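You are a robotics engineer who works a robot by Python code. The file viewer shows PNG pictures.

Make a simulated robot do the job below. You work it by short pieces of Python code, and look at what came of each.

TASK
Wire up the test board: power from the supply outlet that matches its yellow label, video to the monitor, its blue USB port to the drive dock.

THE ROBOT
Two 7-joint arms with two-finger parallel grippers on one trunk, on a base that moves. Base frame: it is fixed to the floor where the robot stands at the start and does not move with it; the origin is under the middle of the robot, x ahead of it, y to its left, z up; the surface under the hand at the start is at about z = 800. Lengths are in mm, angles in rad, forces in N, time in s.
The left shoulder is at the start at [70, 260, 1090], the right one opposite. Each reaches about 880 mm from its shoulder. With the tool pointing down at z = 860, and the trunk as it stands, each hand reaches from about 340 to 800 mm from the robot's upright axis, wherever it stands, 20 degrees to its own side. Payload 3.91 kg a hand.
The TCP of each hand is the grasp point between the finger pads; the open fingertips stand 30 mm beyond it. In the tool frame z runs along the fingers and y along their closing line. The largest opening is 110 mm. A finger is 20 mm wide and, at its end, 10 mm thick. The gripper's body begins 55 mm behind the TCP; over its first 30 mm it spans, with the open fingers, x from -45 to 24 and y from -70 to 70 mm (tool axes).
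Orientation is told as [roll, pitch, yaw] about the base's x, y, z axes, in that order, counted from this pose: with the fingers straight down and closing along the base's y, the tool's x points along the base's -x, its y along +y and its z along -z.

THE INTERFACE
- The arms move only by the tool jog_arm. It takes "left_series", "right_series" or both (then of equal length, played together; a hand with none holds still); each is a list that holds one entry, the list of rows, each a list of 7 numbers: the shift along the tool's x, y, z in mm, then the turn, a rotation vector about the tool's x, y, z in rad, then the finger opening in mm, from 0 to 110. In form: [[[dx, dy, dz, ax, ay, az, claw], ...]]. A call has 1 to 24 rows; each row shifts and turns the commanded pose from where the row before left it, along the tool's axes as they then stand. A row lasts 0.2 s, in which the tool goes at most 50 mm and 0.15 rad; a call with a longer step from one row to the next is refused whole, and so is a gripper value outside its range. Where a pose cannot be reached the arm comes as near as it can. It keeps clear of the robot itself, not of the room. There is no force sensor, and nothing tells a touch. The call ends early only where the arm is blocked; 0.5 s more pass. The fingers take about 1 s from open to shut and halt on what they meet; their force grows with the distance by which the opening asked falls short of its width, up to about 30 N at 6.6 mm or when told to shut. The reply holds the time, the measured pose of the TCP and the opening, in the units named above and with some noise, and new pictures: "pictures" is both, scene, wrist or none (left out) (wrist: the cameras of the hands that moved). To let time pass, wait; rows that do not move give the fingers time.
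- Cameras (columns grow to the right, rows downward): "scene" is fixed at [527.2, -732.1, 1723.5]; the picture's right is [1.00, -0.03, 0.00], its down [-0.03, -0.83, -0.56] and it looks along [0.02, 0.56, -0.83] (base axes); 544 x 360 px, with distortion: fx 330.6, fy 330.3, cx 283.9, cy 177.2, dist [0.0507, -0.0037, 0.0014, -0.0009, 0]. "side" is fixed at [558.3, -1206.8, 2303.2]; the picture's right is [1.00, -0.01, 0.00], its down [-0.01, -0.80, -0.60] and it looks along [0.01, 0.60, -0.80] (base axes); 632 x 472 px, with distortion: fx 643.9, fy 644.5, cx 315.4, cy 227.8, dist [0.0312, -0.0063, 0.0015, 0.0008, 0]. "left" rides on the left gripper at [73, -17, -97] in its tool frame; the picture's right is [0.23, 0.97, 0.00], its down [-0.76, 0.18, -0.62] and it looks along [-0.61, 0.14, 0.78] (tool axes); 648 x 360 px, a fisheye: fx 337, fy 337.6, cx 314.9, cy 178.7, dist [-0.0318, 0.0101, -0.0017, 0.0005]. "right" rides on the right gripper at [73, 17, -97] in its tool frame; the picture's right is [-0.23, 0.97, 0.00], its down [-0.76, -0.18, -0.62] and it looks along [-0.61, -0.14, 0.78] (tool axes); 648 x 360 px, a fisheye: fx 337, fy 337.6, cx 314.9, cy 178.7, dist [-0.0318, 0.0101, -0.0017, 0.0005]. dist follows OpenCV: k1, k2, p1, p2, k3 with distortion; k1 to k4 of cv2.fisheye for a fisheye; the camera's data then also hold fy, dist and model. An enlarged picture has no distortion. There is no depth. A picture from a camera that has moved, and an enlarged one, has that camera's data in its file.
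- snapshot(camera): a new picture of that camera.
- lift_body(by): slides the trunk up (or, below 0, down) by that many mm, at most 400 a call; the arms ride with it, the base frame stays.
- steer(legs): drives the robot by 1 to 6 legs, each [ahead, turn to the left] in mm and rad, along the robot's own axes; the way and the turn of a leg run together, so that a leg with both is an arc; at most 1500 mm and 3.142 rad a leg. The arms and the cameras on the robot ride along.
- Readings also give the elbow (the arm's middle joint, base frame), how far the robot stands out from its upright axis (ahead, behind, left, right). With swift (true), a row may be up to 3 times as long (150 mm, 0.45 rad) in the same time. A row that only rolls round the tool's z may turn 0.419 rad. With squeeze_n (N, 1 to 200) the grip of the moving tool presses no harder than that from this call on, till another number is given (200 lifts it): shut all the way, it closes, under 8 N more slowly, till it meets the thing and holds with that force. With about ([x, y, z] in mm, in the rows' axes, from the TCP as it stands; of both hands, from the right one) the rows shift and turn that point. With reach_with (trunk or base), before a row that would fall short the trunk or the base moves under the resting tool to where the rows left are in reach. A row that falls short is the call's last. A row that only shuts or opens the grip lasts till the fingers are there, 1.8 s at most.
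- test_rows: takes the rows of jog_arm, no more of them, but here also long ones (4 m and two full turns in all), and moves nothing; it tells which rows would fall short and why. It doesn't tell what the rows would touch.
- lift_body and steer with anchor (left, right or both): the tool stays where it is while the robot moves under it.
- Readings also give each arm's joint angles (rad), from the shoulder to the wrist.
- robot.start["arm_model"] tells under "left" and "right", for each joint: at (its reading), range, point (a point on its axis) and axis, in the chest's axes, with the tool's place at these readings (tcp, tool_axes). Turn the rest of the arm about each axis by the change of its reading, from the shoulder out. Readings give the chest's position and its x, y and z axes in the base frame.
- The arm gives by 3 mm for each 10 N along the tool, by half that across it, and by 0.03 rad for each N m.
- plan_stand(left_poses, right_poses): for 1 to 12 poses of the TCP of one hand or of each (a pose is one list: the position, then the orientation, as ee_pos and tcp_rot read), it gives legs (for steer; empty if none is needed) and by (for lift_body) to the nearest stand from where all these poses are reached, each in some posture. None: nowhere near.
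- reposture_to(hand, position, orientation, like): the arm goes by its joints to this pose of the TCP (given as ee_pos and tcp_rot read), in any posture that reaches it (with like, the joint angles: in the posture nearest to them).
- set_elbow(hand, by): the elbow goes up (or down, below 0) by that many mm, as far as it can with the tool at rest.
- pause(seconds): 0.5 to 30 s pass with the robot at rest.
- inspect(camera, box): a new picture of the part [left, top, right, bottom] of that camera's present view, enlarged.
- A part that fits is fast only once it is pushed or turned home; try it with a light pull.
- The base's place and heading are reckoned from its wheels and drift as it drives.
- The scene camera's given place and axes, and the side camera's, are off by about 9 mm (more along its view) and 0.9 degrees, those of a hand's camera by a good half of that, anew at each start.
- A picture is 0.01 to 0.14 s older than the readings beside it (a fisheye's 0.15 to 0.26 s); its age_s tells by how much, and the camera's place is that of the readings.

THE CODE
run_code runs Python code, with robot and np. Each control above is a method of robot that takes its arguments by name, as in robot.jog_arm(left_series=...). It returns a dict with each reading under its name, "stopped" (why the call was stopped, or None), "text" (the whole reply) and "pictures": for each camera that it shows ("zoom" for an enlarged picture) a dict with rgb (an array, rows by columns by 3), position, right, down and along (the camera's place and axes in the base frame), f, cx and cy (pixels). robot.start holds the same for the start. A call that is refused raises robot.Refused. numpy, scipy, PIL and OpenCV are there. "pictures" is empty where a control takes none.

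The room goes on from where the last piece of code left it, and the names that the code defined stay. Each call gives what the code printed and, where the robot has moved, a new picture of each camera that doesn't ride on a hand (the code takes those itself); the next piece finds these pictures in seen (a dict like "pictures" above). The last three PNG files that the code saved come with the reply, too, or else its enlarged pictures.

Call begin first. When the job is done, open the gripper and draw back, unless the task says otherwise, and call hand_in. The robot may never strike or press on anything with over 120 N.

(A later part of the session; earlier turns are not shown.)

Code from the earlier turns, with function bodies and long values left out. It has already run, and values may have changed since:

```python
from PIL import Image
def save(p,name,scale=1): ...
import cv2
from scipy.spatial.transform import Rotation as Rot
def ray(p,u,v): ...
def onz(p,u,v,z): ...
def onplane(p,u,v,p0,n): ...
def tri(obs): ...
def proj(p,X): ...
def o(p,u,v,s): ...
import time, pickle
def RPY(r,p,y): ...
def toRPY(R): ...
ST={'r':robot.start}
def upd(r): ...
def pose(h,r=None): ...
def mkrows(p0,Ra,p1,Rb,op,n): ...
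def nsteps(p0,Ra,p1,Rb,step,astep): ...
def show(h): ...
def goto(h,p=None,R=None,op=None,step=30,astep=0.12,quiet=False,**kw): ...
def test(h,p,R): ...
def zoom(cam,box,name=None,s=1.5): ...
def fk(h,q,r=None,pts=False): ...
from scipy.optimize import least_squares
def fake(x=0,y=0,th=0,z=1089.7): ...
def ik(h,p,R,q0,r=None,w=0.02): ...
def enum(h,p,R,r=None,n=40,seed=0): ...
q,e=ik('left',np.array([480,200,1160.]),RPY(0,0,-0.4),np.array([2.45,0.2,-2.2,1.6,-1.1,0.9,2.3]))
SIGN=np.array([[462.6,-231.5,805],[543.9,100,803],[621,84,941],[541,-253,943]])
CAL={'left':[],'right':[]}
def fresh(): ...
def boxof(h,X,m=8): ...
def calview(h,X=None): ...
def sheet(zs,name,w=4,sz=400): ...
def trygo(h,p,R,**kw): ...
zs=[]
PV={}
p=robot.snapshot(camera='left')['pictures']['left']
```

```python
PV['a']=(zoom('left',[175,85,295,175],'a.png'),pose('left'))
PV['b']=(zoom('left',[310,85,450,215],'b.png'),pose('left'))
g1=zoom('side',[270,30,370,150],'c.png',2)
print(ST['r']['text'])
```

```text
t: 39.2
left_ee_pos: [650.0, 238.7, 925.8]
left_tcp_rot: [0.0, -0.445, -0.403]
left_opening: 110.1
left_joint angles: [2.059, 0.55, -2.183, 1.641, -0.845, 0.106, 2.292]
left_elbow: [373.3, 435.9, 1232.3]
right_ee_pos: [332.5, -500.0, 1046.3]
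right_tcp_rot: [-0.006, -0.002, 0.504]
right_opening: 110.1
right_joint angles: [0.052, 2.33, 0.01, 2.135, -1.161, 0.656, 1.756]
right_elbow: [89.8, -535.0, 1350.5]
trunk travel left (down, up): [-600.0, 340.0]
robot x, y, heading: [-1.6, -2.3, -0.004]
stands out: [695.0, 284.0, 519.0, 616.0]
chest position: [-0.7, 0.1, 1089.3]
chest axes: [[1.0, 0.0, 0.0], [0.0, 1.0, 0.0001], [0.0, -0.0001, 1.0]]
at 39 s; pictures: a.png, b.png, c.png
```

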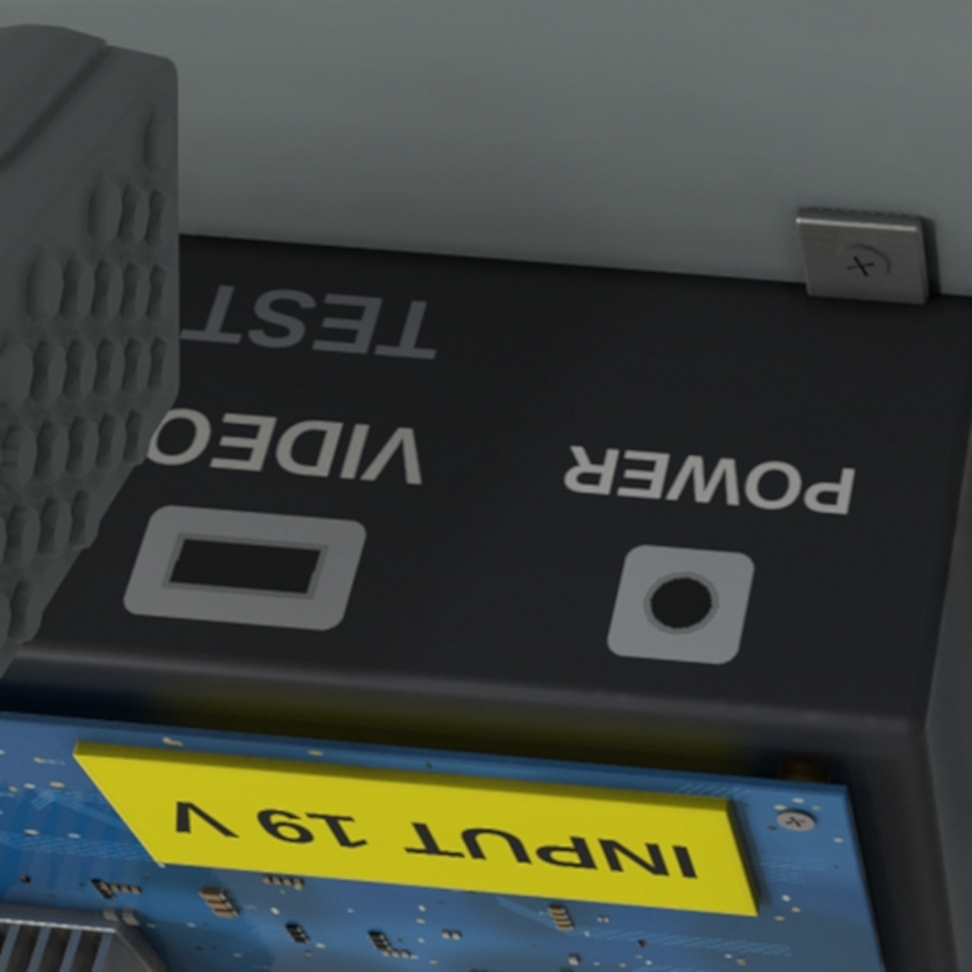

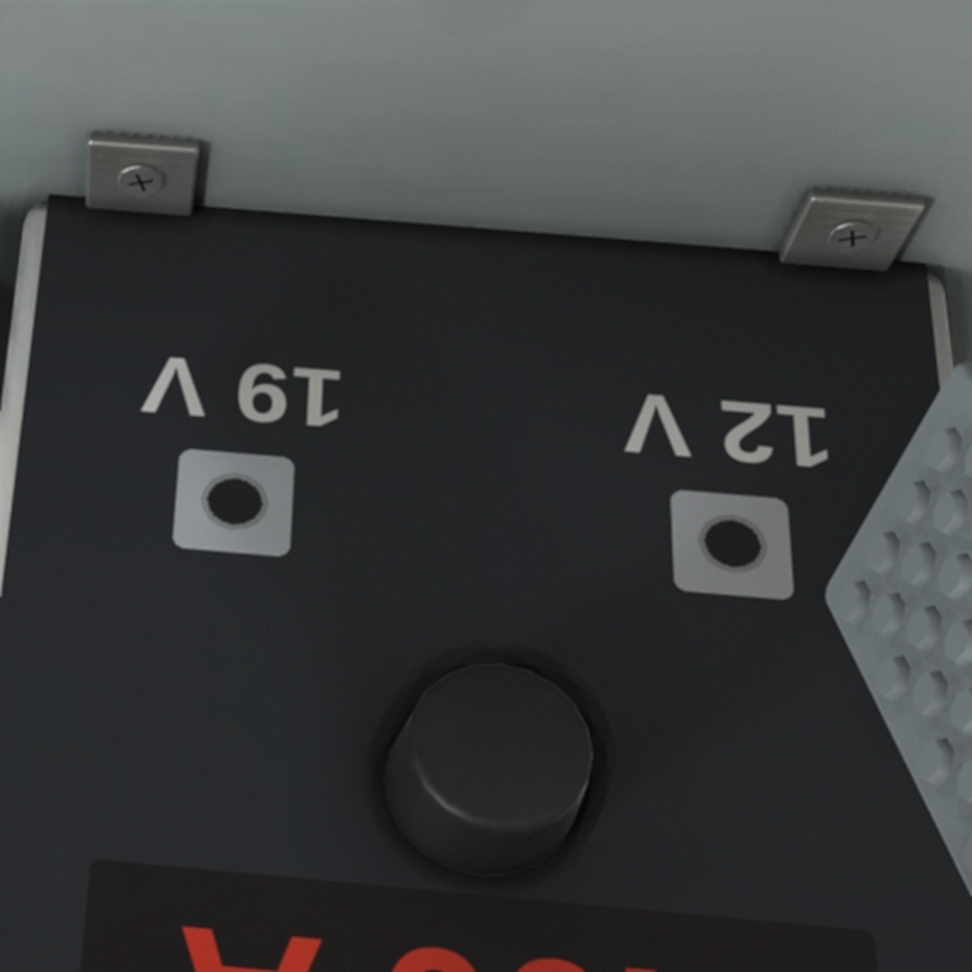

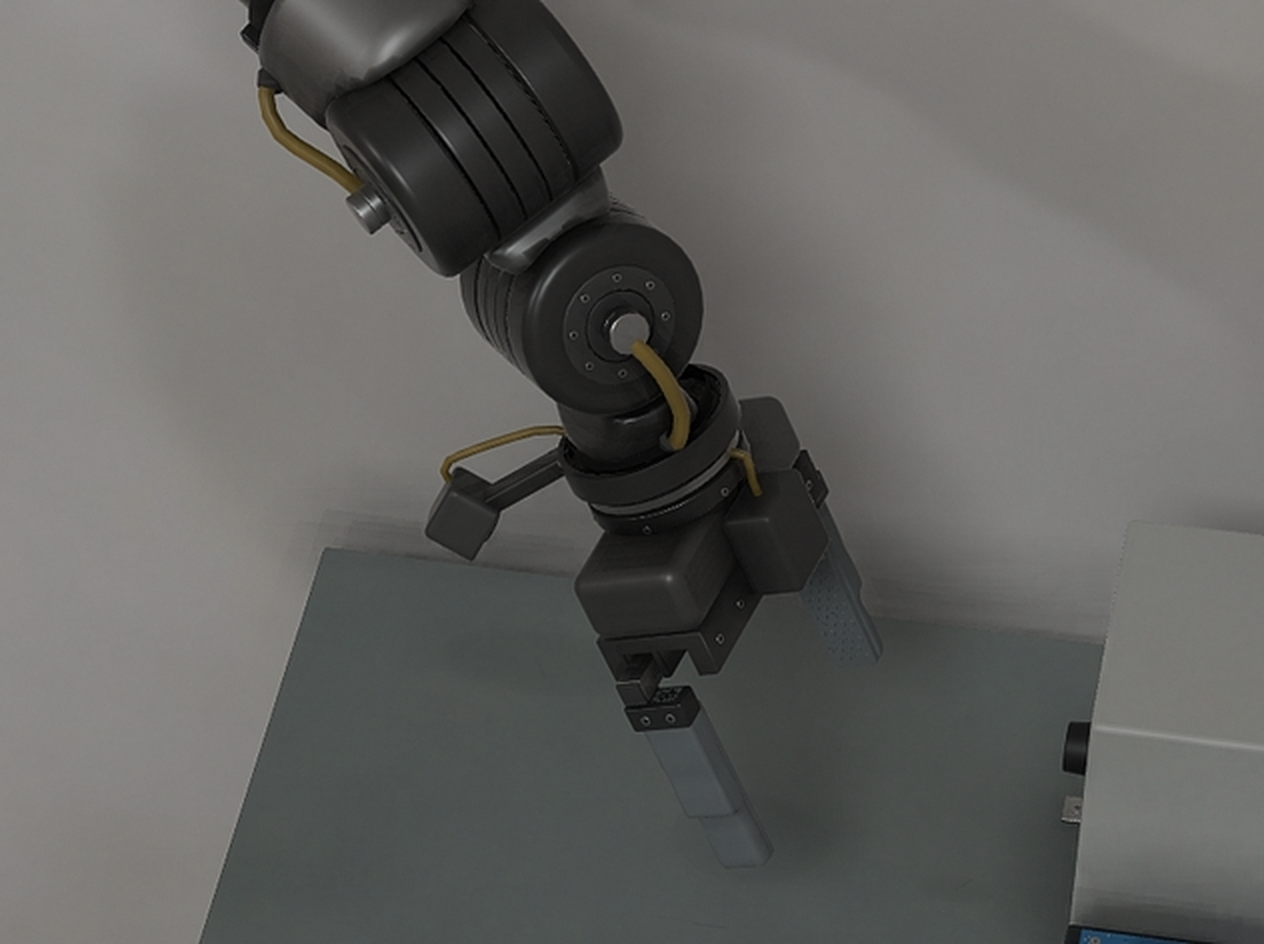

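```python
goto('left',[640,190,1020],RPY(0,-0.2,-0.5)); print(ST['r']['stands out'])
r=fresh(); PV['c']=(zoom('left',boxof('left',[[738,0,800],[790,260,800],[790,260,860],[738,0,860]]),'b.png'),pose('left'))
goto('left',[560,170,1150],RPY(0,0,-0.6)); print(ST['r']['stands out'])
zs=[]
for p,R in [([400,-280,1060],RPY(0,0,0.6)),([440,-200,1060],RPY(0,0,0.7)),([500,-230,1070],RPY(0,0,1.2)),([560,-230,1090],RPY(0,0,1.8)),([480,-220,1060],RPY(-0.2,-0.25,1.2)),([450,-180,1030],RPY(0,-0.35,0.8)),([450,-190,1040],RPY(0.3,-0.1,0.7)),([470,-220,1070],RPY(0,0.22,1.0)),([430,-160,1170],RPY(0.2,0,0.7))]:
    if trygo('right',p,R): zs.append(calview('right'))
sheet(zs,'a.png')
```

```text
left t 40.5 [639.1, 188.9, 1024.5] [-0.006, -0.202, -0.501] op 110.1 q [2.208, 0.291, -2.189, 1.356, -1.093, 0.579, 2.162] elb [377.8, 346.2, 1297.8]
[683.0, 284.0, 426.0, 618.0]
left t 42.5 [561.1, 169.3, 1145.6] [0.007, 0.004, -0.596] op 110.1 q [2.498, 0.077, -2.384, 1.276, -1.269, 1.066, 1.936] elb [314.9, 269.7, 1380.9]
[614.0, 284.0, 347.0, 616.0]
right t 44.7 [399.7, -282.2, 1060.8] [0.0, 0.002, 0.597] op 110.1 q [-0.471, 2.501, 0.885, 2.201, -1.138, 0.71, 2.386] elb [232.0, -467.9, 1362.7]
[440, -200, 1060] right hand would fall short: row 3 (row 3: joint 2, 5 at its end (1 is at the shoulder); short by 26.0 mm and 0.035 rad; another posture of the arm reaches the last pose; with reach_with the robot looks for a place from which the rows are in reach)
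[500, -230, 1070] right hand would fall short: row 4, 5 (row 4: joint 2, 5 at its end (1 is at the shoulder); short by 18.0 mm and 0.087 rad; another posture of the arm reaches the last pose; with reach_with the robot looks for a place from which the rows are in reach)
[560, -230, 1090] right hand would fall short: row 5, 6, 7, 8, 9 (row 5: joint 2, 5 at its end (1 is at the shoulder); short by 18.0 mm and 0.122 rad; another posture of the arm reaches the last pose; with reach_with the robot looks for a place from which the rows are in reach)
right t 46.9 [479.2, -219.1, 1057.6] [-0.203, -0.248, 1.204] op 110.1 q [-0.614, 2.525, 1.004, 2.128, -1.002, 0.396, 1.909] elb [271.0, -455.5, 1344.4]
right t 48.6 [451.0, -178.0, 1030.4] [0.004, -0.347, 0.799] op 110.1 q [-0.695, 2.517, 1.077, 2.246, -0.915, 0.323, 2.447] elb [288.4, -458.2, 1328.6]
right t 50.2 [450.4, -189.7, 1038.9] [0.298, -0.109, 0.699] op 110.1 q [-0.744, 2.534, 1.025, 1.995, -0.929, 0.75, 2.363] elb [304.1, -456.3, 1316.2]
[470, -220, 1070] right hand would fall short: row 2, 3, 4 (row 2: joint 2, 5 at its end (1 is at the shoulder); short by 11.0 mm and 0.122 rad; another posture of the arm reaches the last pose; with reach_with the robot looks for a place from which the rows are in reach)
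[430, -160, 1170] right hand would fall short: row 2, 3, 4 (row 2: joint 2, 5 at its end (1 is at the shoulder); short by 12.0 mm and 0.017 rad; another posture of the arm reaches the last pose; with reach_with the robot looks for a place from which the rows are in reach)
at 51 s; pictures: scene, side, b.png, a.png
```

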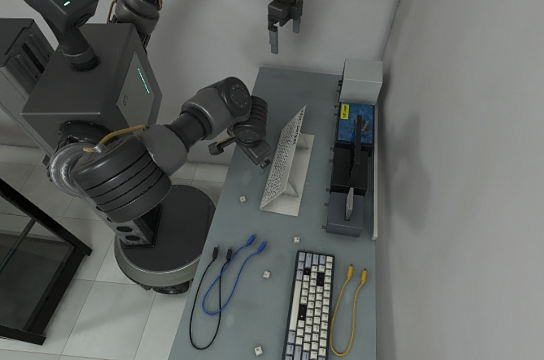

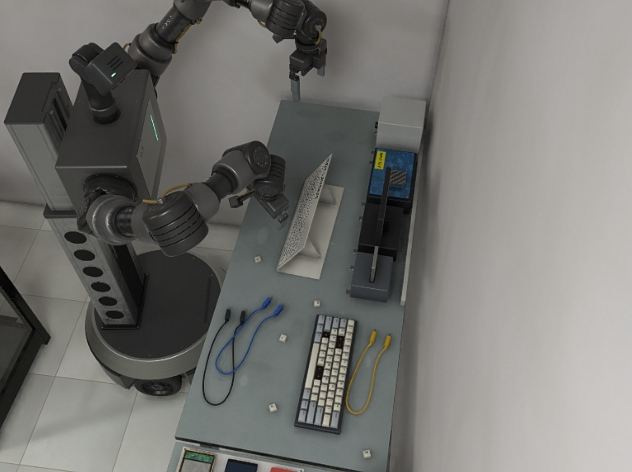

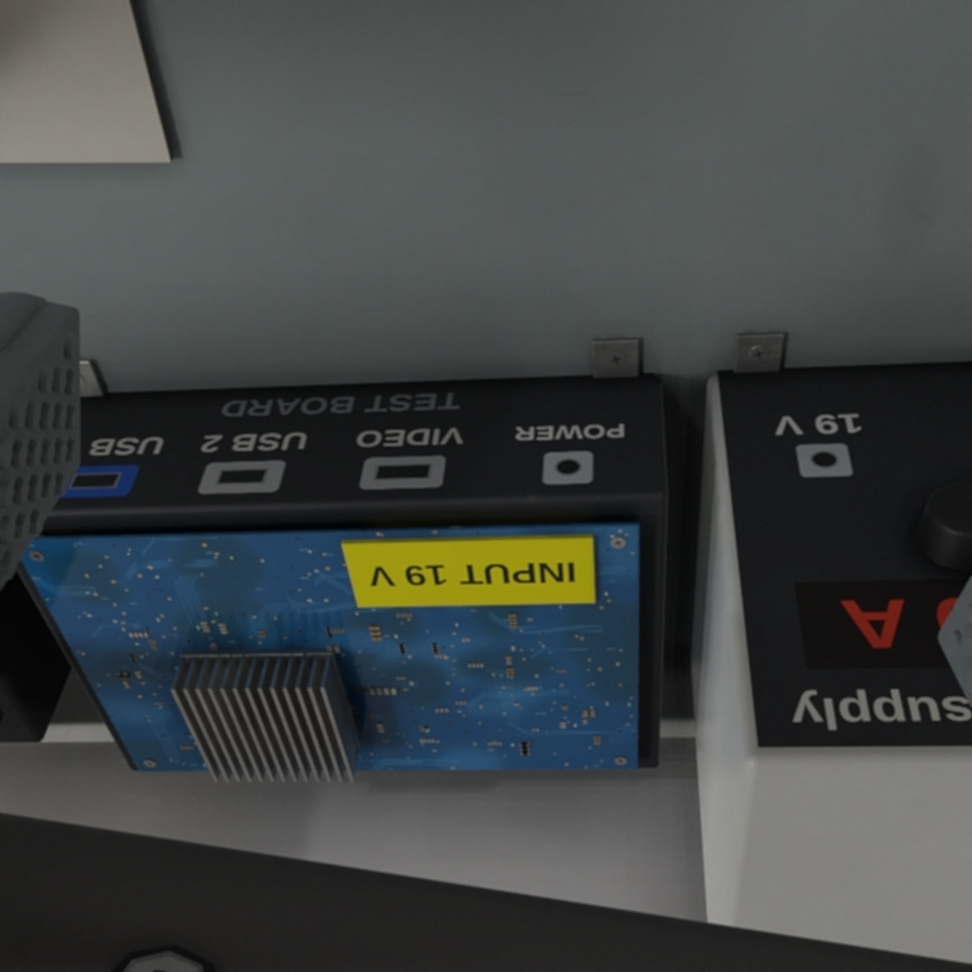

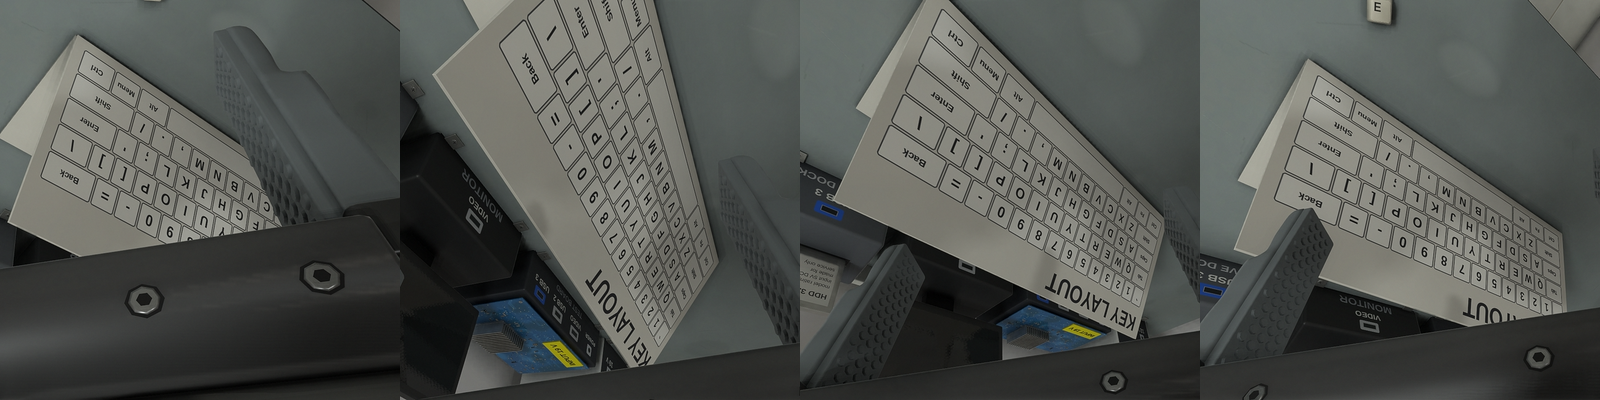

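```python
for p,R,r in [([520,-230,1120],RPY(0,0,0.8),fake()),([690,-110,858],RPY(0,0,-0.2),fake(130,0,-0.2)),([420,-370,830],RPY(0,0,1.3),fake()),([720,-440,830],RPY(0,0,1.3),fake(130,0,-0.2))]:
    print(p)
    for q,e,m in enum('right',p,R,r,n=50): print(q.round(2),e.round(),round(m,2))
```

```text
[520, -230, 1120]
[ 2.45  0.37 -2.11  1.54 -1.47  0.8   1.76] [ 314. -371. 1358.] 0.0
[ 2.45  0.37 -2.11  1.54 -1.47  0.8   1.76] [ 314. -371. 1358.] 0.0
[ 2.46  0.36 -2.13  1.55 -1.44  0.81  1.77] [ 312. -370. 1361.] 0.02
[ 2.46  0.36 -2.13  1.55 -1.44  0.82  1.77] [ 312. -370. 1361.] 0.03
[ 2.57 -0.4   2.39  1.58  1.28  0.88  2.99] [ 281. -131. 1378.] 0.0
[ 2.57 -0.4   2.39  1.58  1.28  0.88  2.99] [ 281. -131. 1378.] 0.0
[ 2.58 -0.4   2.41  1.59  1.26  0.89  2.98] [ 280. -133. 1380.] 0.01
[ 2.6  -0.38  2.46  1.6   1.19  0.91  2.95] [ 275. -138. 1385.] 0.02
[ 2.61 -0.37  2.48  1.61  1.17  0.92  2.94] [ 273. -140. 1387.] 0.03
[ 2.61 -0.37  2.49  1.61  1.16  0.92  2.94] [ 273. -141. 1388.] 0.03
[ 2.64 -0.34  2.57  1.62  1.06  0.95  2.9 ] [ 266. -150. 1396.] 0.0
[ 2.64 -0.34  2.57  1.62  1.06  0.95  2.9 ] [ 266. -150. 1396.] 0.0
[ 2.64 -0.34  2.57  1.62  1.06  0.95  2.9 ] [ 266. -150. 1396.] 0.0
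[690, -110, 858]
[ 1.72 -0.09 -1.75  1.12 -1.47  0.22  2.78] [ 523. -278. 1141.] 0.0
[ 1.72 -0.09 -1.75  1.12 -1.47  0.22  2.78] [ 523. -278. 1141.] 0.0
[ 1.72 -0.09 -1.75  1.12 -1.47  0.22  2.78] [ 523. -278. 1141.] 0.0
[ 1.8  -0.1  -1.9   1.18 -1.32  0.34  2.86] [ 519. -275. 1164.] 0.14
[ 1.85 -0.12 -2.01  1.22 -1.21  0.42  2.92] [ 516. -270. 1180.] 0.08
[ 2.07 -0.24 -2.49  1.36 -0.6   0.66 -3.  ] [ 492. -228. 1242.] 0.0
[ 2.07 -0.24 -2.49  1.36 -0.6   0.66 -3.  ] [ 492. -228. 1242.] 0.0
[ 2.07 -0.24 -2.49  1.36 -0.6   0.66 -3.  ] [ 492. -228. 1242.] 0.0
[ 2.07 -0.24 -2.49  1.36 -0.6   0.66 -3.  ] [ 492. -228. 1242.] 0.0
[ 2.07 -0.24 -2.49  1.36 -0.6   0.66 -3.  ] [ 492. -228. 1242.] 0.0
[420, -370, 830]
[-1.07  2.22  0.84  2.18 -1.15  0.07  1.43] [ 297. -547. 1190.] 0.08
[-0.92  2.33  0.57  2.18 -0.93  0.09  1.45] [ 303. -523. 1233.] 0.23
[-0.87  2.4   0.44  2.19 -0.81  0.1   1.46] [ 308. -506. 1254.] 0.17
[-0.82  2.49  0.29  2.19 -0.65  0.1   1.47] [ 315. -481. 1277.] 0.07
[-0.81  2.52  0.25  2.19 -0.61  0.11  1.48] [ 318. -473. 1283.] 0.04
[-0.8   2.57  0.2   2.19 -0.54  0.11  1.48] [ 321. -461. 1291.] 0.0
[ 1.74  1.02 -1.78  2.17 -1.47  0.03  1.41] [ 293. -566. 1121.] 0.0
[ 1.74  1.02 -1.78  2.17 -1.47  0.03  1.41] [ 293. -566. 1121.] 0.0
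[ 1.74  1.02 -1.78  2.17 -1.47  0.03  1.41] [ 293. -566. 1121.] 0.0
[ 1.74  1.02 -1.78  2.17 -1.47  0.03  1.41] [ 293. -566. 1121.] 0.0
[ 1.74 -0.4   1.78  2.17  1.36  0.05  1.65] [ 426. -140. 1144.] 0.0
[ 1.74 -0.4   1.78  2.17  1.36  0.05  1.65] [ 426. -140. 1144.] 0.0
[ 1.74 -0.4   1.78  2.17  1.36  0.05  1.65] [ 426. -140. 1144.] 0.0
[ 1.74 -0.4   1.78  2.17  1.36  0.05  1.65] [ 426. -140. 1144.] 0.0
[ 1.74 -0.4   1.78  2.17  1.36  0.05  1.65] [ 426. -140. 1144.] 0.0
[ 1.76  1.01 -1.82  2.17 -1.44  0.04  1.41] [ 293. -565. 1126.] 0.02
[ 1.79  1.01 -1.86  2.17 -1.42  0.04  1.42] [ 293. -564. 1131.] 0.05
[ 1.86 -0.37  1.95  2.18  1.19  0.06  1.64] [ 422. -150. 1181.] 0.03
[ 1.86 -0.37  1.96  2.18  1.18  0.07  1.64] [ 422. -151. 1183.] 0.03
[ 1.96 -0.32  2.11  2.18  1.03  0.08  1.63] [ 416. -165. 1213.] 0.08
[ 1.99 -0.3   2.16  2.18  0.98  0.08  1.63] [ 414. -171. 1223.] 0.1
[ 2.02  0.95 -2.21  2.18 -1.21  0.06  1.43] [ 296. -552. 1178.] 0.26
[ 2.15 -0.17  2.43  2.19  0.67  0.1   1.6 ] [ 398. -217. 1275.] 0.13
[ 2.19 -0.11  2.52  2.19  0.55  0.11  1.59] [ 392. -237. 1290.] 0.04
[ 2.2  -0.11  2.53  2.19  0.55  0.11  1.59] [ 391. -238. 1291.] 0.04
[ 2.21 -0.08  2.57  2.19  0.5   0.11  1.59] [ 388. -247. 1296.] 0.0
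[720, -440, 830]
[ 1.65 -0.18  1.81  0.79  1.47  0.21  2.6 ] [ 524. -308. 1113.] 0.0
[ 1.65 -0.18  1.81  0.79  1.47  0.21  2.6 ] [ 524. -308. 1113.] 0.0
[ 1.65 -0.18  1.81  0.79  1.47  0.21  2.6 ] [ 524. -308. 1113.] 0.0
[ 1.65 -0.18  1.81  0.79  1.47  0.21  2.6 ] [ 524. -308. 1113.] 0.0
[ 1.65 -0.18  1.81  0.79  1.47  0.21  2.6 ] [ 524. -308. 1113.] 0.0
[ 1.65 -0.18  1.81  0.79  1.47  0.21  2.6 ] [ 524. -308. 1113.] 0.0
[ 1.66  0.36 -1.83  0.79 -1.47  0.21  0.5 ] [ 483. -443. 1113.] 0.0
[ 1.66  0.36 -1.83  0.79 -1.47  0.21  0.5 ] [ 483. -443. 1113.] 0.0
[ 1.66  0.36 -1.83  0.79 -1.47  0.21  0.5 ] [ 483. -443. 1113.] 0.0
[ 1.66  0.36 -1.83  0.79 -1.47  0.21  0.5 ] [ 483. -443. 1113.] 0.0
[ 1.67  0.36 -1.86  0.8  -1.45  0.24  0.52] [ 483. -443. 1116.] 0.02
[ 1.67  0.36 -1.87  0.81 -1.44  0.25  0.53] [ 483. -443. 1117.] 0.03
[ 1.67  0.36 -1.88  0.81 -1.44  0.26  0.53] [ 483. -443. 1117.] 0.03
[ 1.71 -0.17  1.98  0.87  1.36  0.35  2.51] [ 523. -307. 1129.] 0.11
[ 1.71 -0.17  1.99  0.87  1.35  0.35  2.5 ] [ 523. -307. 1129.] 0.11
[ 1.71  0.35 -2.    0.86 -1.36  0.34  0.59] [ 482. -443. 1128.] 0.1
[ 1.73  0.35 -2.06  0.89 -1.32  0.39  0.62] [ 481. -443. 1133.] 0.14
[ 1.75 -0.17  2.12  0.93  1.25  0.45  2.42] [ 521. -307. 1143.] 0.22
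[ 1.76  0.34 -2.15  0.93 -1.25  0.45  0.68] [ 481. -442. 1142.] 0.22
[ 1.78 -0.16  2.21  0.97  1.17  0.51  2.36] [ 519. -309. 1152.] 0.24
[ 1.79 -0.16  2.21  0.97  1.17  0.51  2.36] [ 519. -309. 1152.] 0.24
[ 1.88  0.29 -2.53  1.08 -0.89  0.65  0.95] [ 479. -428. 1179.] 0.04
[ 1.89 -0.1   2.52  1.1   0.83  0.67  2.11] [ 511. -320. 1185.] 0.04
[ 1.89 -0.1   2.53  1.1   0.82  0.67  2.11] [ 511. -321. 1185.] 0.04
[ 1.9  -0.1   2.55  1.11  0.8   0.68  2.09] [ 510. -322. 1187.] 0.02
at 51 s; pictures: none, as the robot has not moved
```

```python
goto('right',[400,-330,1060],RPY(0,-0.1,0.6))
goto('right',[340,-600,1080],RPY(0,-0.3,0.6))
R_=RPY(0,-0.3,0.6)
for q,e,m in enum('right',[340,-600,1080],R_,n=40): print(q.round(2),e.round(),round(m,2))
```

```text
right t 52.3 [400.7, -331.0, 1061.5] [0.002, -0.098, 0.599] op 110.1 q [-0.429, 2.313, 0.881, 2.218, -1.244, 0.641, 2.243] elb [203.4, -523.7, 1330.1]
right t 54.8 [339.7, -600.5, 1081.2] [0.0, -0.294, 0.6] op 110.1 q [0.298, 2.225, -0.265, 1.775, -1.182, 0.759, 1.222] elb [34.8, -562.6, 1312.7]
[ 0.11  2.57 -0.68  1.85 -0.36  0.89  1.5 ] [  60. -484. 1396.] 0.0
[ 0.18  2.48 -0.57  1.84 -0.6   0.87  1.42] [  45. -507. 1377.] 0.09
[ 0.18  2.47 -0.56  1.84 -0.61  0.87  1.42] [  44. -508. 1376.] 0.09
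[ 0.2   2.45 -0.53  1.83 -0.68  0.86  1.39] [  41. -516. 1369.] 0.12
[ 0.22  2.41 -0.48  1.82 -0.77  0.85  1.36] [  37. -526. 1359.] 0.16
[ 0.23  2.39 -0.47  1.82 -0.81  0.84  1.35] [  36. -529. 1356.] 0.17
[ 0.32  2.14 -0.17  1.76 -1.33  0.71  1.19] [  36. -582. 1289.] 0.14
[ 0.33  2.1  -0.11  1.75 -1.41  0.68  1.17] [  40. -590. 1277.] 0.05
[ 0.33  2.09 -0.1   1.74 -1.43  0.67  1.16] [  40. -591. 1274.] 0.04
[2.47 0.29 1.53 1.74 1.47 0.66 2.11] [ 291. -400. 1366.] 0.0
[2.47 0.29 1.53 1.74 1.47 0.66 2.11] [ 291. -400. 1366.] 0.0
[2.47 0.29 1.53 1.74 1.47 0.66 2.11] [ 291. -400. 1366.] 0.0
[2.47 0.29 1.53 1.74 1.47 0.66 2.11] [ 291. -400. 1366.] 0.0
[2.47 0.29 1.53 1.74 1.47 0.66 2.11] [ 291. -400. 1366.] 0.0
[2.48 0.29 1.54 1.74 1.44 0.67 2.11] [ 288. -399. 1368.] 0.02
[2.51 0.29 1.58 1.75 1.38 0.69 2.09] [ 279. -399. 1375.] 0.08
[2.53 0.29 1.6  1.76 1.36 0.7  2.08] [ 275. -398. 1379.] 0.11
[2.6  0.29 1.68 1.78 1.22 0.74 2.05] [ 255. -398. 1392.] 0.24
[2.83 0.31 1.91 1.82 0.78 0.85 1.91] [ 190. -406. 1419.] 0.14
[2.87 0.33 1.97 1.83 0.68 0.86 1.87] [ 176. -410. 1422.] 0.1
at 55 s; pictures: scene, side
```

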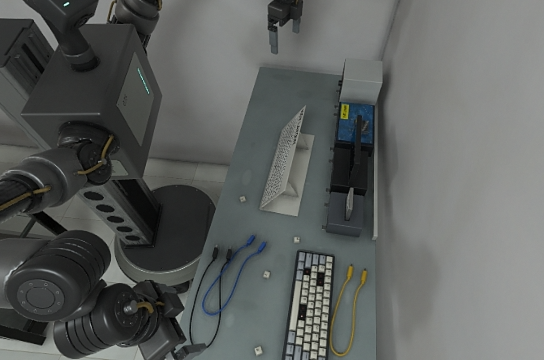

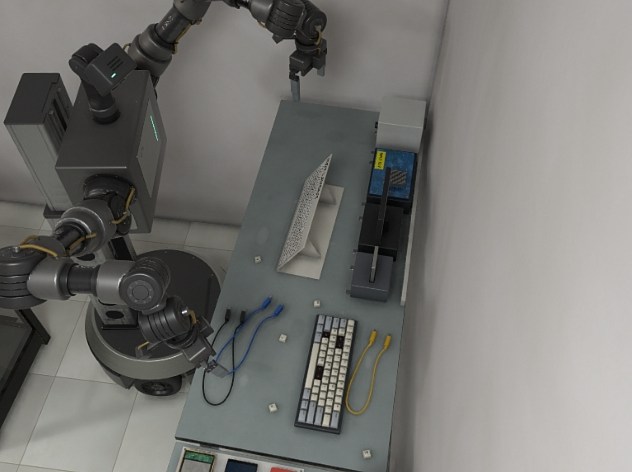

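```python
qa=np.array(ST['r']['right_joint angles'])
for P_ in [[480,-380,1100],[450,-450,1050]]:
    q,e=ik('right',np.array(P_,float),RPY(0,-0.2,0.6),np.array([2.3,0.7,-2.2,1.8,-1.3,0.7,1.5]));print(q,e)
    for s_ in np.linspace(0,1,7):
        X,RR,P=fk('right',qa+(q-qa)*s_,pts=True);print(X,P[3],RR[:,2])
```

```text
[ 2.589  0.849 -2.171  1.825 -1.432  0.603  1.853] 1.4743830255086547e-05
[ 339.633 -601.058 1080.85 ] [  33.656 -566.406 1311.67 ] [ 0.241  0.165 -0.957]
[ 323.422 -602.426 1008.372] [   2.595 -612.929 1214.39 ] [ 0.32   0.38  -0.868]
[ 359.156 -551.07   952.956] [  36.719 -637.014 1129.906] [ 0.303  0.571 -0.762]
[ 413.203 -475.012  941.762] [ 113.589 -638.309 1094.118] [ 0.198  0.67  -0.716]
[ 455.814 -406.45   969.491] [ 194.665 -618.47  1122.114] [ 0.085  0.626 -0.775]
[ 478.397 -371.105 1022.569] [ 240.94  -580.592 1203.67 ] [ 0.063  0.429 -0.901]
[ 480. -380. 1100.] [ 227.153 -528.458 1308.701] [ 0.164  0.112 -0.98 ]
[ 2.663  1.039 -2.325  1.903 -1.437  0.509  1.721] 0.00022390378853400807
[ 339.633 -601.058 1080.85 ] [  33.656 -566.406 1311.67 ] [ 0.241  0.165 -0.957]
[ 312.151 -609.908 1009.324] [  -5.987 -608.596 1221.322] [ 0.316  0.345 -0.884]
[ 336.239 -568.261  947.648] [  14.967 -633.357 1138.538] [ 0.308  0.516 -0.799]
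[ 383.203 -503.9    924.828] [  78.056 -640.615 1096.634] [ 0.224  0.61  -0.76 ]
[ 424.459 -448.546  939.944] [ 149.69  -631.81  1111.352] [ 0.126  0.576 -0.808]
[ 448.481 -427.206  982.442] [ 194.348 -609.358 1176.276] [ 0.098  0.399 -0.912]
[ 450. -450. 1050.] [ 186.993 -575.977 1266.588] [ 0.164  0.112 -0.98 ]
at 55 s; pictures: none, as the robot has not moved
```

```python
trygo('right',[400,-520,1150],RPY(0,-0.4,0.6))
q,e=ik('right',np.array([480,-400,1120.]),RPY(0,-0.4,0.6),np.array([2.4,0.8,-2.2,1.8,-1.3,0.6,1.7]));print(q,e)
try:
    r=upd(robot.reposture_to(hand='right',position=[480,-400,1120],orientation=[0,-0.4,0.6],like=[float(v) for v in q]));show('right');print(r['text'])
except robot.Refused as ex: print('refused',ex)
```

```text
right t 56.3 [398.5, -518.3, 1148.3] [0.002, -0.401, 0.602] op 110.1 q [0.164, 2.272, 0.061, 1.792, -1.105, 0.834, 1.517] elb [61.1, -548.5, 1337.6]
[ 2.606  1.016 -2.061  1.849 -1.425  0.527  1.822] 0.00014917845268067178
right t 61.5 [478.9, -400.0, 1120.3] [0.004, -0.401, 0.599] op 110.1 q [2.594, 1.019, -2.037, 1.848, -1.442, 0.525, 1.822] elb [195.5, -567.3, 1271.8]
t: 61.5
left_ee_pos: [561.3, 169.2, 1146.0]
left_tcp_rot: [0.004, 0.003, -0.603]
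left_opening: 110.1
left_joint angles: [2.499, 0.073, -2.386, 1.271, -1.271, 1.072, 1.929]
left_elbow: [315.5, 266.7, 1377.2]
right_ee_pos: [478.9, -400.0, 1120.3]
right_tcp_rot: [0.004, -0.401, 0.599]
right_opening: 110.1
right_joint angles: [2.594, 1.019, -2.037, 1.848, -1.442, 0.525, 1.822]
right_elbow: [195.5, -567.3, 1271.8]
trunk travel left (down, up): [-600.0, 340.0]
robot x, y, heading: [-1.6, -2.3, -0.004]
stands out: [614.0, 284.0, 345.0, 647.0]
chest position: [-0.5, 0.1, 1090.5]
chest axes: [[1.0, 0.0, -0.0002], [0.0, 1.0, 0.0002], [0.0002, -0.0002, 1.0]]
at 62 s; pictures: scene, side
```

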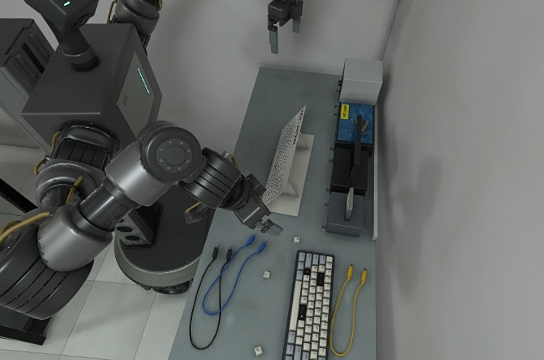

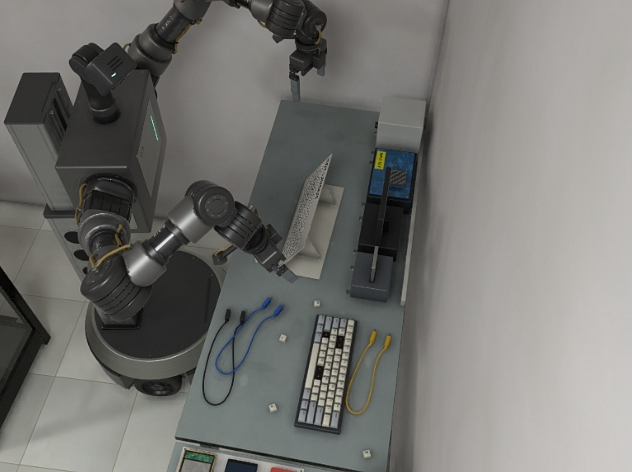

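```python
zs=[]
for p,R in [([500,-230,1070],RPY(0,0,1.2)),([570,-230,1090],RPY(0,0,1.8)),([490,-200,1070],RPY(0,0.22,1.0)),([440,-170,1060],RPY(0,0,0.6)),([440,-120,1170],RPY(0.1,-0.1,0.4)),([480,-120,1080],RPY(-0.25,-0.3,0.5)),([540,-140,1080],RPY(0,-0.2,0.35))]:
    if trygo('right',p,R): zs.append(calview('right'))
sheet(zs,'a.png')
pickle.dump((CAL,PV),open('cal.pkl','wb'))
```

```text
right t 63.3 [499.6, -229.1, 1069.0] [-0.006, 0.002, 1.203] op 110.1 q [2.435, 0.436, -2.143, 1.78, -1.274, 0.712, 1.592] elb [314.3, -394.0, 1347.2]
right t 65.6 [571.3, -231.9, 1089.2] [0.004, -0.002, 1.798] op 110.1 q [2.426, 0.246, -2.377, 1.407, -1.21, 0.895, 0.752] elb [332.2, -332.0, 1358.2]
right t 68.0 [490.6, -197.3, 1070.3] [-0.001, 0.221, 0.993] op 110.1 q [2.463, 0.185, -2.267, 1.681, -1.311, 0.881, 1.761] elb [321.7, -305.3, 1368.3]
right t 69.7 [439.4, -172.6, 1060.2] [-0.001, -0.002, 0.606] op 110.1 q [2.45, 0.415, -2.0, 2.019, -1.182, 0.696, 2.531] elb [306.3, -384.6, 1356.0]
right t 71.7 [441.4, -117.8, 1169.4] [0.107, -0.102, 0.393] op 110.1 q [2.574, 0.346, -1.894, 1.775, -1.232, 0.892, 2.677] elb [274.6, -359.5, 1394.3]
right t 73.5 [480.3, -120.0, 1081.5] [-0.25, -0.294, 0.5] op 110.1 q [2.496, 0.237, -1.951, 2.026, -1.206, 0.389, 2.833] elb [304.2, -318.5, 1384.7]
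right t 75.2 [538.0, -140.7, 1080.4] [-0.002, -0.206, 0.352] op 110.1 q [2.391, 0.319, -2.035, 1.724, -1.157, 0.562, 2.625] elb [330.1, -351.8, 1350.0]
at 76 s; pictures: scene, side, a.png
```

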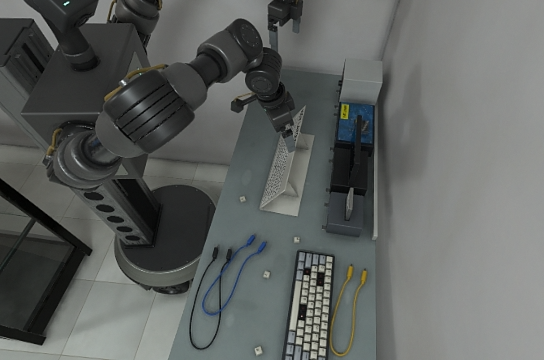

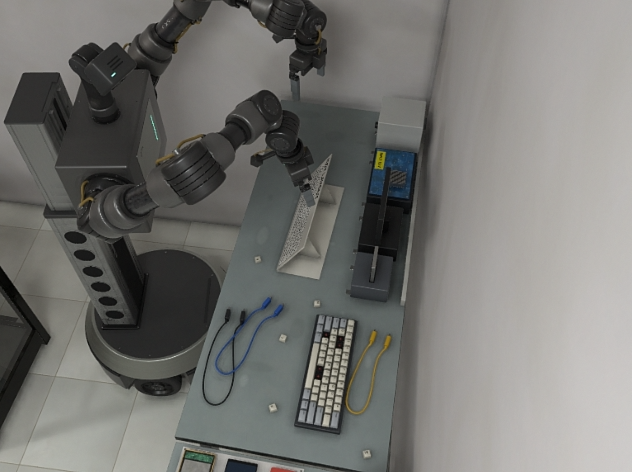

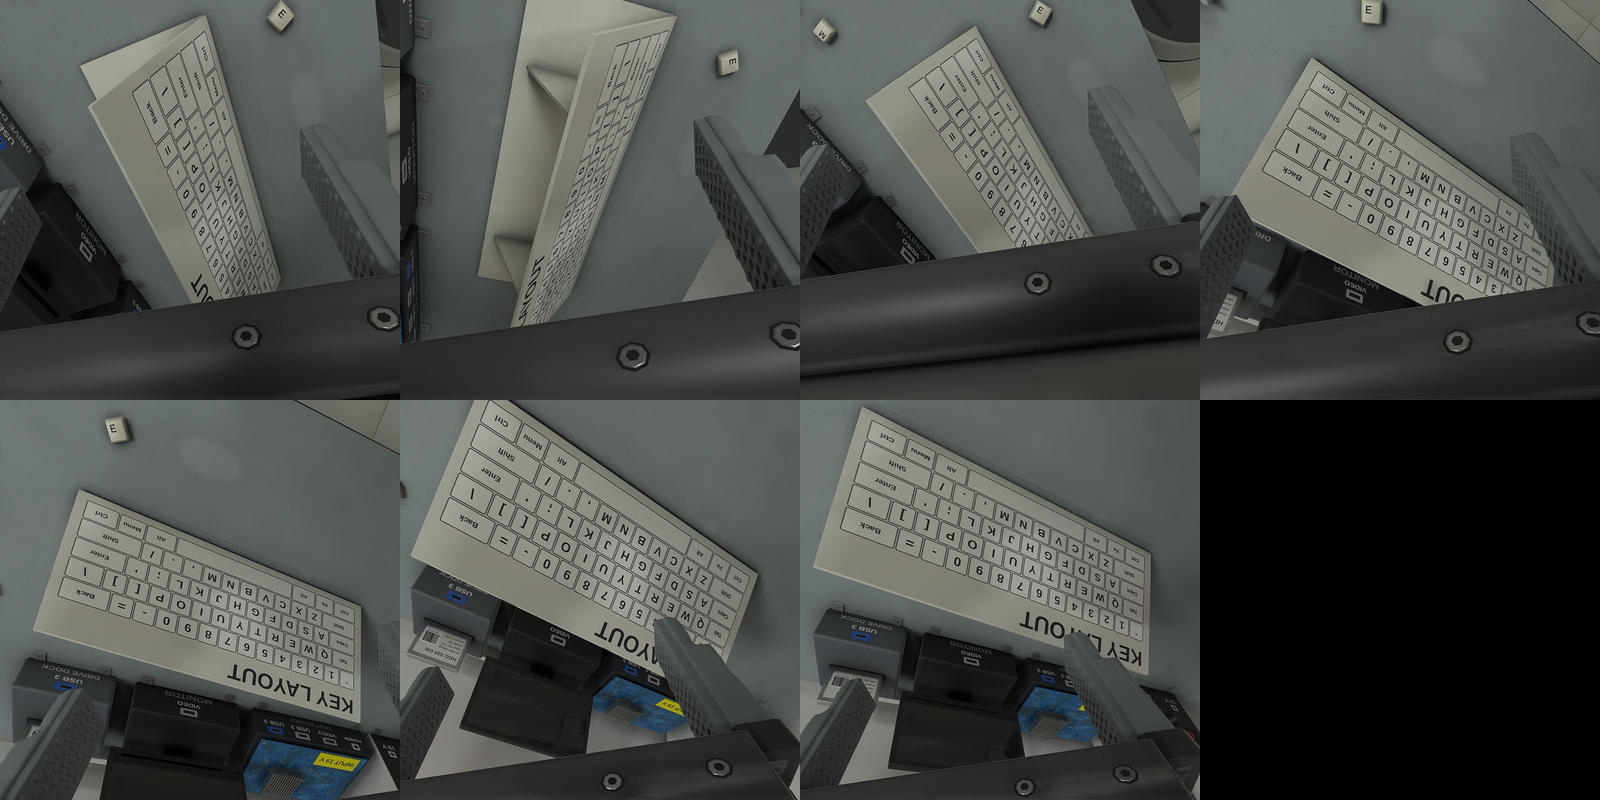

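```python
W,H_=1020,480
canon=np.float32([[W,H_],[0,H_],[0,0],[W,0]])  # bot near, bot far, top far, top near
def gray(z): return cv2.cvtColor(z['rgb'],cv2.COLOR_RGB2GRAY)
def H0(z): return cv2.getPerspectiveTransform(canon,np.float32(proj(z,SIGN)))
def rect(z,Hm): return cv2.warpPerspective(gray(z),Hm,(W,H_),flags=cv2.INTER_CUBIC|cv2.WARP_INVERSE_MAP)
zr=CAL['right'][8][0]; ref=rect(zr,H0(zr)); Image.fromarray(ref).save('a.png')
sift=cv2.SIFT_create(); cl=cv2.createCLAHE(2,(8,8)); kr,dr=sift.detectAndCompute(cl.apply(ref),None)
gp=cv2.goodFeaturesToTrack(ref,300,0.05,18,mask=cv2.rectangle(np.zeros_like(ref),(50,35),(W-50,H_-45),255,-1))[:,0].round().astype(int)
def match(z):
    Hm=H0(z); im=rect(z,Hm); k,d=sift.detectAndCompute(cl.apply(im),None)
    ms=[m for m,n in cv2.BFMatcher().knnMatch(dr,d,k=2) if m.distance<0.85*n.distance and np.linalg.norm(np.subtract(kr[m.queryIdx].pt,k[m.trainIdx].pt))<130]
    if len(ms)<10: return None
    G,inl=cv2.findHomography(np.float32([kr[m.queryIdx].pt for m in ms]),np.float32([k[m.trainIdx].pt for m in ms]),cv2.RANSAC,3)
    Hm=Hm@G
    for it in range(3):
        im=rect(z,Hm);A=[];B=[]
        for x,y in gp:
            T=ref[y-20:y+21,x-20:x+21];S=im[y-26:y+27,x-26:x+27]
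            c=cv2.matchTemplate(S,T,cv2.TM_CCOEFF_NORMED);j,i=np.unravel_index(c.argmax(),c.shape)
            if c[j,i]>0.8 and 0<i<12 and 0<j<12:
                dx=0.5*(c[j,i-1]-c[j,i+1])/(c[j,i-1]-2*c[j,i]+c[j,i+1]);dy=0.5*(c[j-1,i]-c[j+1,i])/(c[j-1,i]-2*c[j,i]+c[j+1,i])
                A.append([x,y]);B.append([x+i-6+dx,y+j-6+dy])
        if len(A)<15: return None
        A=np.float32(A);B=cv2.perspectiveTransform(np.float32(B)[None],Hm)[0]
        Hm,inl=cv2.findHomography(A,B,cv2.RANSAC,0.8);inl=inl[:,0]>0
    e=np.linalg.norm(cv2.perspectiveTransform(A[None],Hm)[0]-B,axis=1)[inl]
    return A[inl],B[inl],e.mean()
OBS=[]
for h in CAL:
    for i,(z,ps,r) in enumerate(CAL[h]):
        m=match(z); print(h,i,None if m is None else (len(m[0]),round(float(m[2]),2)),round(z['f']))
        if m is not None: OBS.append((h,z,ps,m[0],m[1]))
def camR(z): return np.stack([z['right'],z['down'],z['along']],1)
for h in CAL:
    for z,(p,R),r in CAL[h][:4]: print(h,R.T@(z['position']-p),Rot.from_matrix(R.T@camR(z)).as_rotvec())
```

```text
left 0 (269, 0.03) 581
left 1 (187, 0.04) 661
left 2 (234, 0.05) 686
left 3 (122, 0.09) 649
left 4 (186, 0.04) 584
left 5 (209, 0.05) 507
left 6 (242, 0.04) 546
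left 7 (194, 0.04) 500
left 8 (182, 0.05) 772
left 9 (267, 0.04) 752
right 0 (139, 0.03) 782
right 1 (266, 0.03) 738
right 2 (272, 0.02) 560
right 3 (257, 0.05) 610
right 4 (215, 0.04) 606
right 5 (88, 0.05) 686
right 6 (165, 0.03) 564
right 7 (238, 0.03) 596
right 8 (280, 0.01) 638
right 9 (240, 0.03) 469
right 10 (271, 0.04) 442
left [ 74.084 -15.779 -97.632] [-0.566 -0.45   1.286]
left [ 73.763 -17.02  -98.267] [-0.566 -0.448  1.289]
left [ 74.394 -17.746 -97.392] [-0.568 -0.452  1.288]
left [ 73.062 -16.333 -98.514] [-0.569 -0.449  1.287]
right [ 73.171  17.25  -95.554] [-0.478 -0.603  1.724]
right [ 72.621  15.91  -97.598] [-0.476 -0.601  1.725]
right [ 73.222  16.424 -96.369] [-0.479 -0.603  1.723]
right [ 73.411  17.496 -97.755] [-0.478 -0.603  1.723]
at 76 s; pictures: a.png
```

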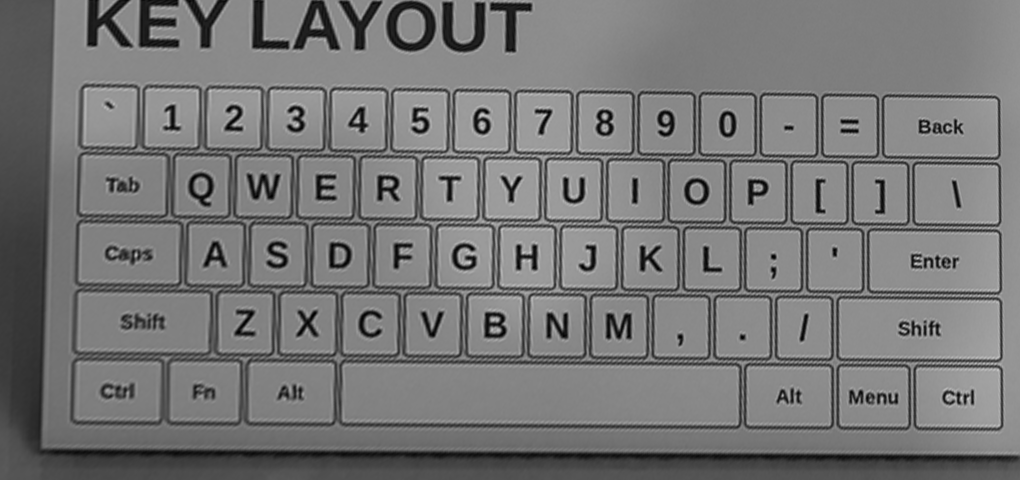

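```python
def nom(h):
    Rs=[(R.T@camR(z)) for z,(p,R),r in CAL[h]]; ts=[R.T@(z['position']-p) for z,(p,R),r in CAL[h]]
    return np.mean(ts,0),Rot.from_matrix(Rs).mean().as_matrix()
NOM={h:nom(h) for h in CAL}; print(NOM)
def pl(x,A):
    a=A[:,0]/W;b=A[:,1]/H_;w=1+x[9]*a+x[10]*b
    return x[0:3]+(np.outer(a,x[3:6])+np.outer(b,x[6:9]))/w[:,None]
def campose(mode,h,z,ps):
    if mode=='cam': return np.array(z['position']),Rot.from_matrix(camR(z)).as_matrix()
    p,R=ps; return p+R@NOM[h][0],R@NOM[h][1]
def fit(mode,sp=0.3,sr=0.001):
    base=[campose(mode,h,z,ps) for h,z,ps,A,B in OBS]
    def f(x):
        out=[]
        for k,(h,z,ps,A,B) in enumerate(OBS):
            c=x[11:17] if h=='left' else x[17:23]; d=x[23+6*k:29+6*k]
            p,R=base[k]; p=p+R@c[:3]+d[:3]; R=Rot.from_rotvec(d[3:]).as_matrix()@R@Rot.from_rotvec(c[3:]).as_matrix()
            Y=(pl(x,A[::6].astype(float))-p)@R
            out.append(((Y[:,:2]/Y[:,2:]*z['f']+[z['cx'],z['cy']])-B[::6]).ravel()/0.15)
            out.append(np.r_[d[:3]/sp,d[3:]/sr])
        return np.concatenate(out)
    x0=np.r_[SIGN[2],SIGN[3]-SIGN[2],SIGN[1]-SIGN[2],0,0,np.zeros(12+6*len(OBS))]
    s=least_squares(f,x0,x_scale='jac',max_nfev=30); cov=np.linalg.inv(s.jac.T@s.jac)
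    D=s.x[23:].reshape(-1,6)
    print(mode,'cost',s.cost,len(s.fun),'\nL',s.x[11:14],s.x[14:17]*1000,'\nR',s.x[17:20],s.x[20:23]*1000,'\nsd',np.sqrt(np.diag(cov))[11:23],'\nper view rms',D[:,:3].std(0),D[:,3:].std(0)*1000)
    return s.x
xa=fit('cam'); xb=fit('tcp')
```

```text
{'left': (array([ 73.748, -16.961, -98.156]), array([[ 0.227, -0.762, -0.607],
       [ 0.974,  0.177,  0.142],
       [-0.   , -0.623,  0.782]])), 'right': (array([ 73.104,  16.547, -96.872]), array([[-0.227, -0.762, -0.607],
       [ 0.974, -0.178, -0.141],
       [-0.   , -0.623,  0.782]]))}
cam cost 232.06551247907288 1652 
L [-5.08   4.395  8.025] [-2.018  4.466 -1.821] 
R [ 9.477  0.199 -6.521] [-5.975 -3.354 -2.334] 
sd [0.266 0.294 0.406 0.001 0.001 0.001 0.27  0.319 0.373 0.001 0.001 0.001] 
per view rms [0.452 0.71  0.405] [0.95  0.668 0.894]
tcp cost 218.6811622732903 1652 
L [-4.197  3.558  8.731] [-2.785  3.973 -0.457] 
R [ 9.415 -0.73  -5.745] [-6.83  -4.641 -1.617] 
sd [0.266 0.294 0.406 0.001 0.001 0.001 0.27  0.319 0.372 0.001 0.001 0.001] 
per view rms [0.43  0.628 0.448] [0.832 0.84  0.766]
at 76 s; pictures: none, as the robot has not moved
```

```python
_cp=campose
def campose(mode,h,z,ps):
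    if mode!='avg': return _cp(mode,h,z,ps)
    p1,R1=_cp('cam',h,z,ps);p2,R2=_cp('tcp',h,z,ps)
    return (p1+p2)/2,Rot.from_matrix([R1,R2]).mean().as_matrix()
xc=fit('avg',0.4,0.0008)
COR={'left':xc[11:17],'right':xc[17:23]}
MNT={h:(NOM[h][0]+NOM[h][1]@COR[h][:3],NOM[h][1]@Rot.from_rotvec(COR[h][3:]).as_matrix()) for h in COR}
print(MNT)
def setpose(z,p,R):
    z=dict(z);z['position']=p;z['right'],z['down'],z['along']=R[:,0],R[:,1],R[:,2];return z
def intool(h,z): return setpose(z,*MNT[h])
def inworld(h,z,ps):
    p,R=campose('avg',h,z,ps);c=COR[h]; return setpose(z,p+R@c[:3],R@Rot.from_rotvec(c[3:]).as_matrix())
from PIL import ImageDraw
def draw(z,name,segs=(),pts=(),s=1.5,col=(255,0,0)):
    im=Image.fromarray(z['rgb']);im=im.resize((int(im.width*s),int(im.height*s)),Image.LANCZOS);d=ImageDraw.Draw(im)
    for sg in segs:
        uv=(proj(z,sg)+0.5)*s-0.5; d.line([tuple(a) for a in uv],fill=col,width=1)
    for P in pts:
        u,v=(proj(z,P)[0]+0.5)*s-0.5; d.line([u-6,v,u+6,v],fill=(0,255,0));d.line([u,v-6,u,v+6],fill=(0,255,0))
    im.save(name)
def fingers(op):
    return [np.array([[10,y,-20],[10,y,30],[-10,y,30],[-10,y,-20]]) for y in (op/2,-op/2)]
for h,n in (('left','a.png'),('right','b.png')):
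    z=zoom(h,[140,40,500,240]); draw(intool(h,z),n,fingers(110))
```

```text
avg cost 155.9074824039333 1652 
L [-4.623  3.978  8.311] [-2.404  4.166 -0.929] 
R [ 9.506 -0.256 -6.119] [-6.328 -4.111 -1.728] 
sd [0.301 0.36  0.5   0.001 0.001 0.001 0.304 0.393 0.468 0.001 0.001 0.001] 
per view rms [0.402 0.704 0.323] [0.547 0.409 0.563]
{'left': (array([ 64.624, -19.58 , -94.134]), array([[ 0.23 , -0.76 , -0.608],
       [ 0.973,  0.178,  0.146],
       [-0.003, -0.625,  0.781]])), 'right': (array([  74.854,   26.714, -101.501]), array([[-0.228, -0.758, -0.61 ],
       [ 0.974, -0.175, -0.146],
       [ 0.004, -0.628,  0.778]]))}
at 76 s; pictures: a.png, b.png
```

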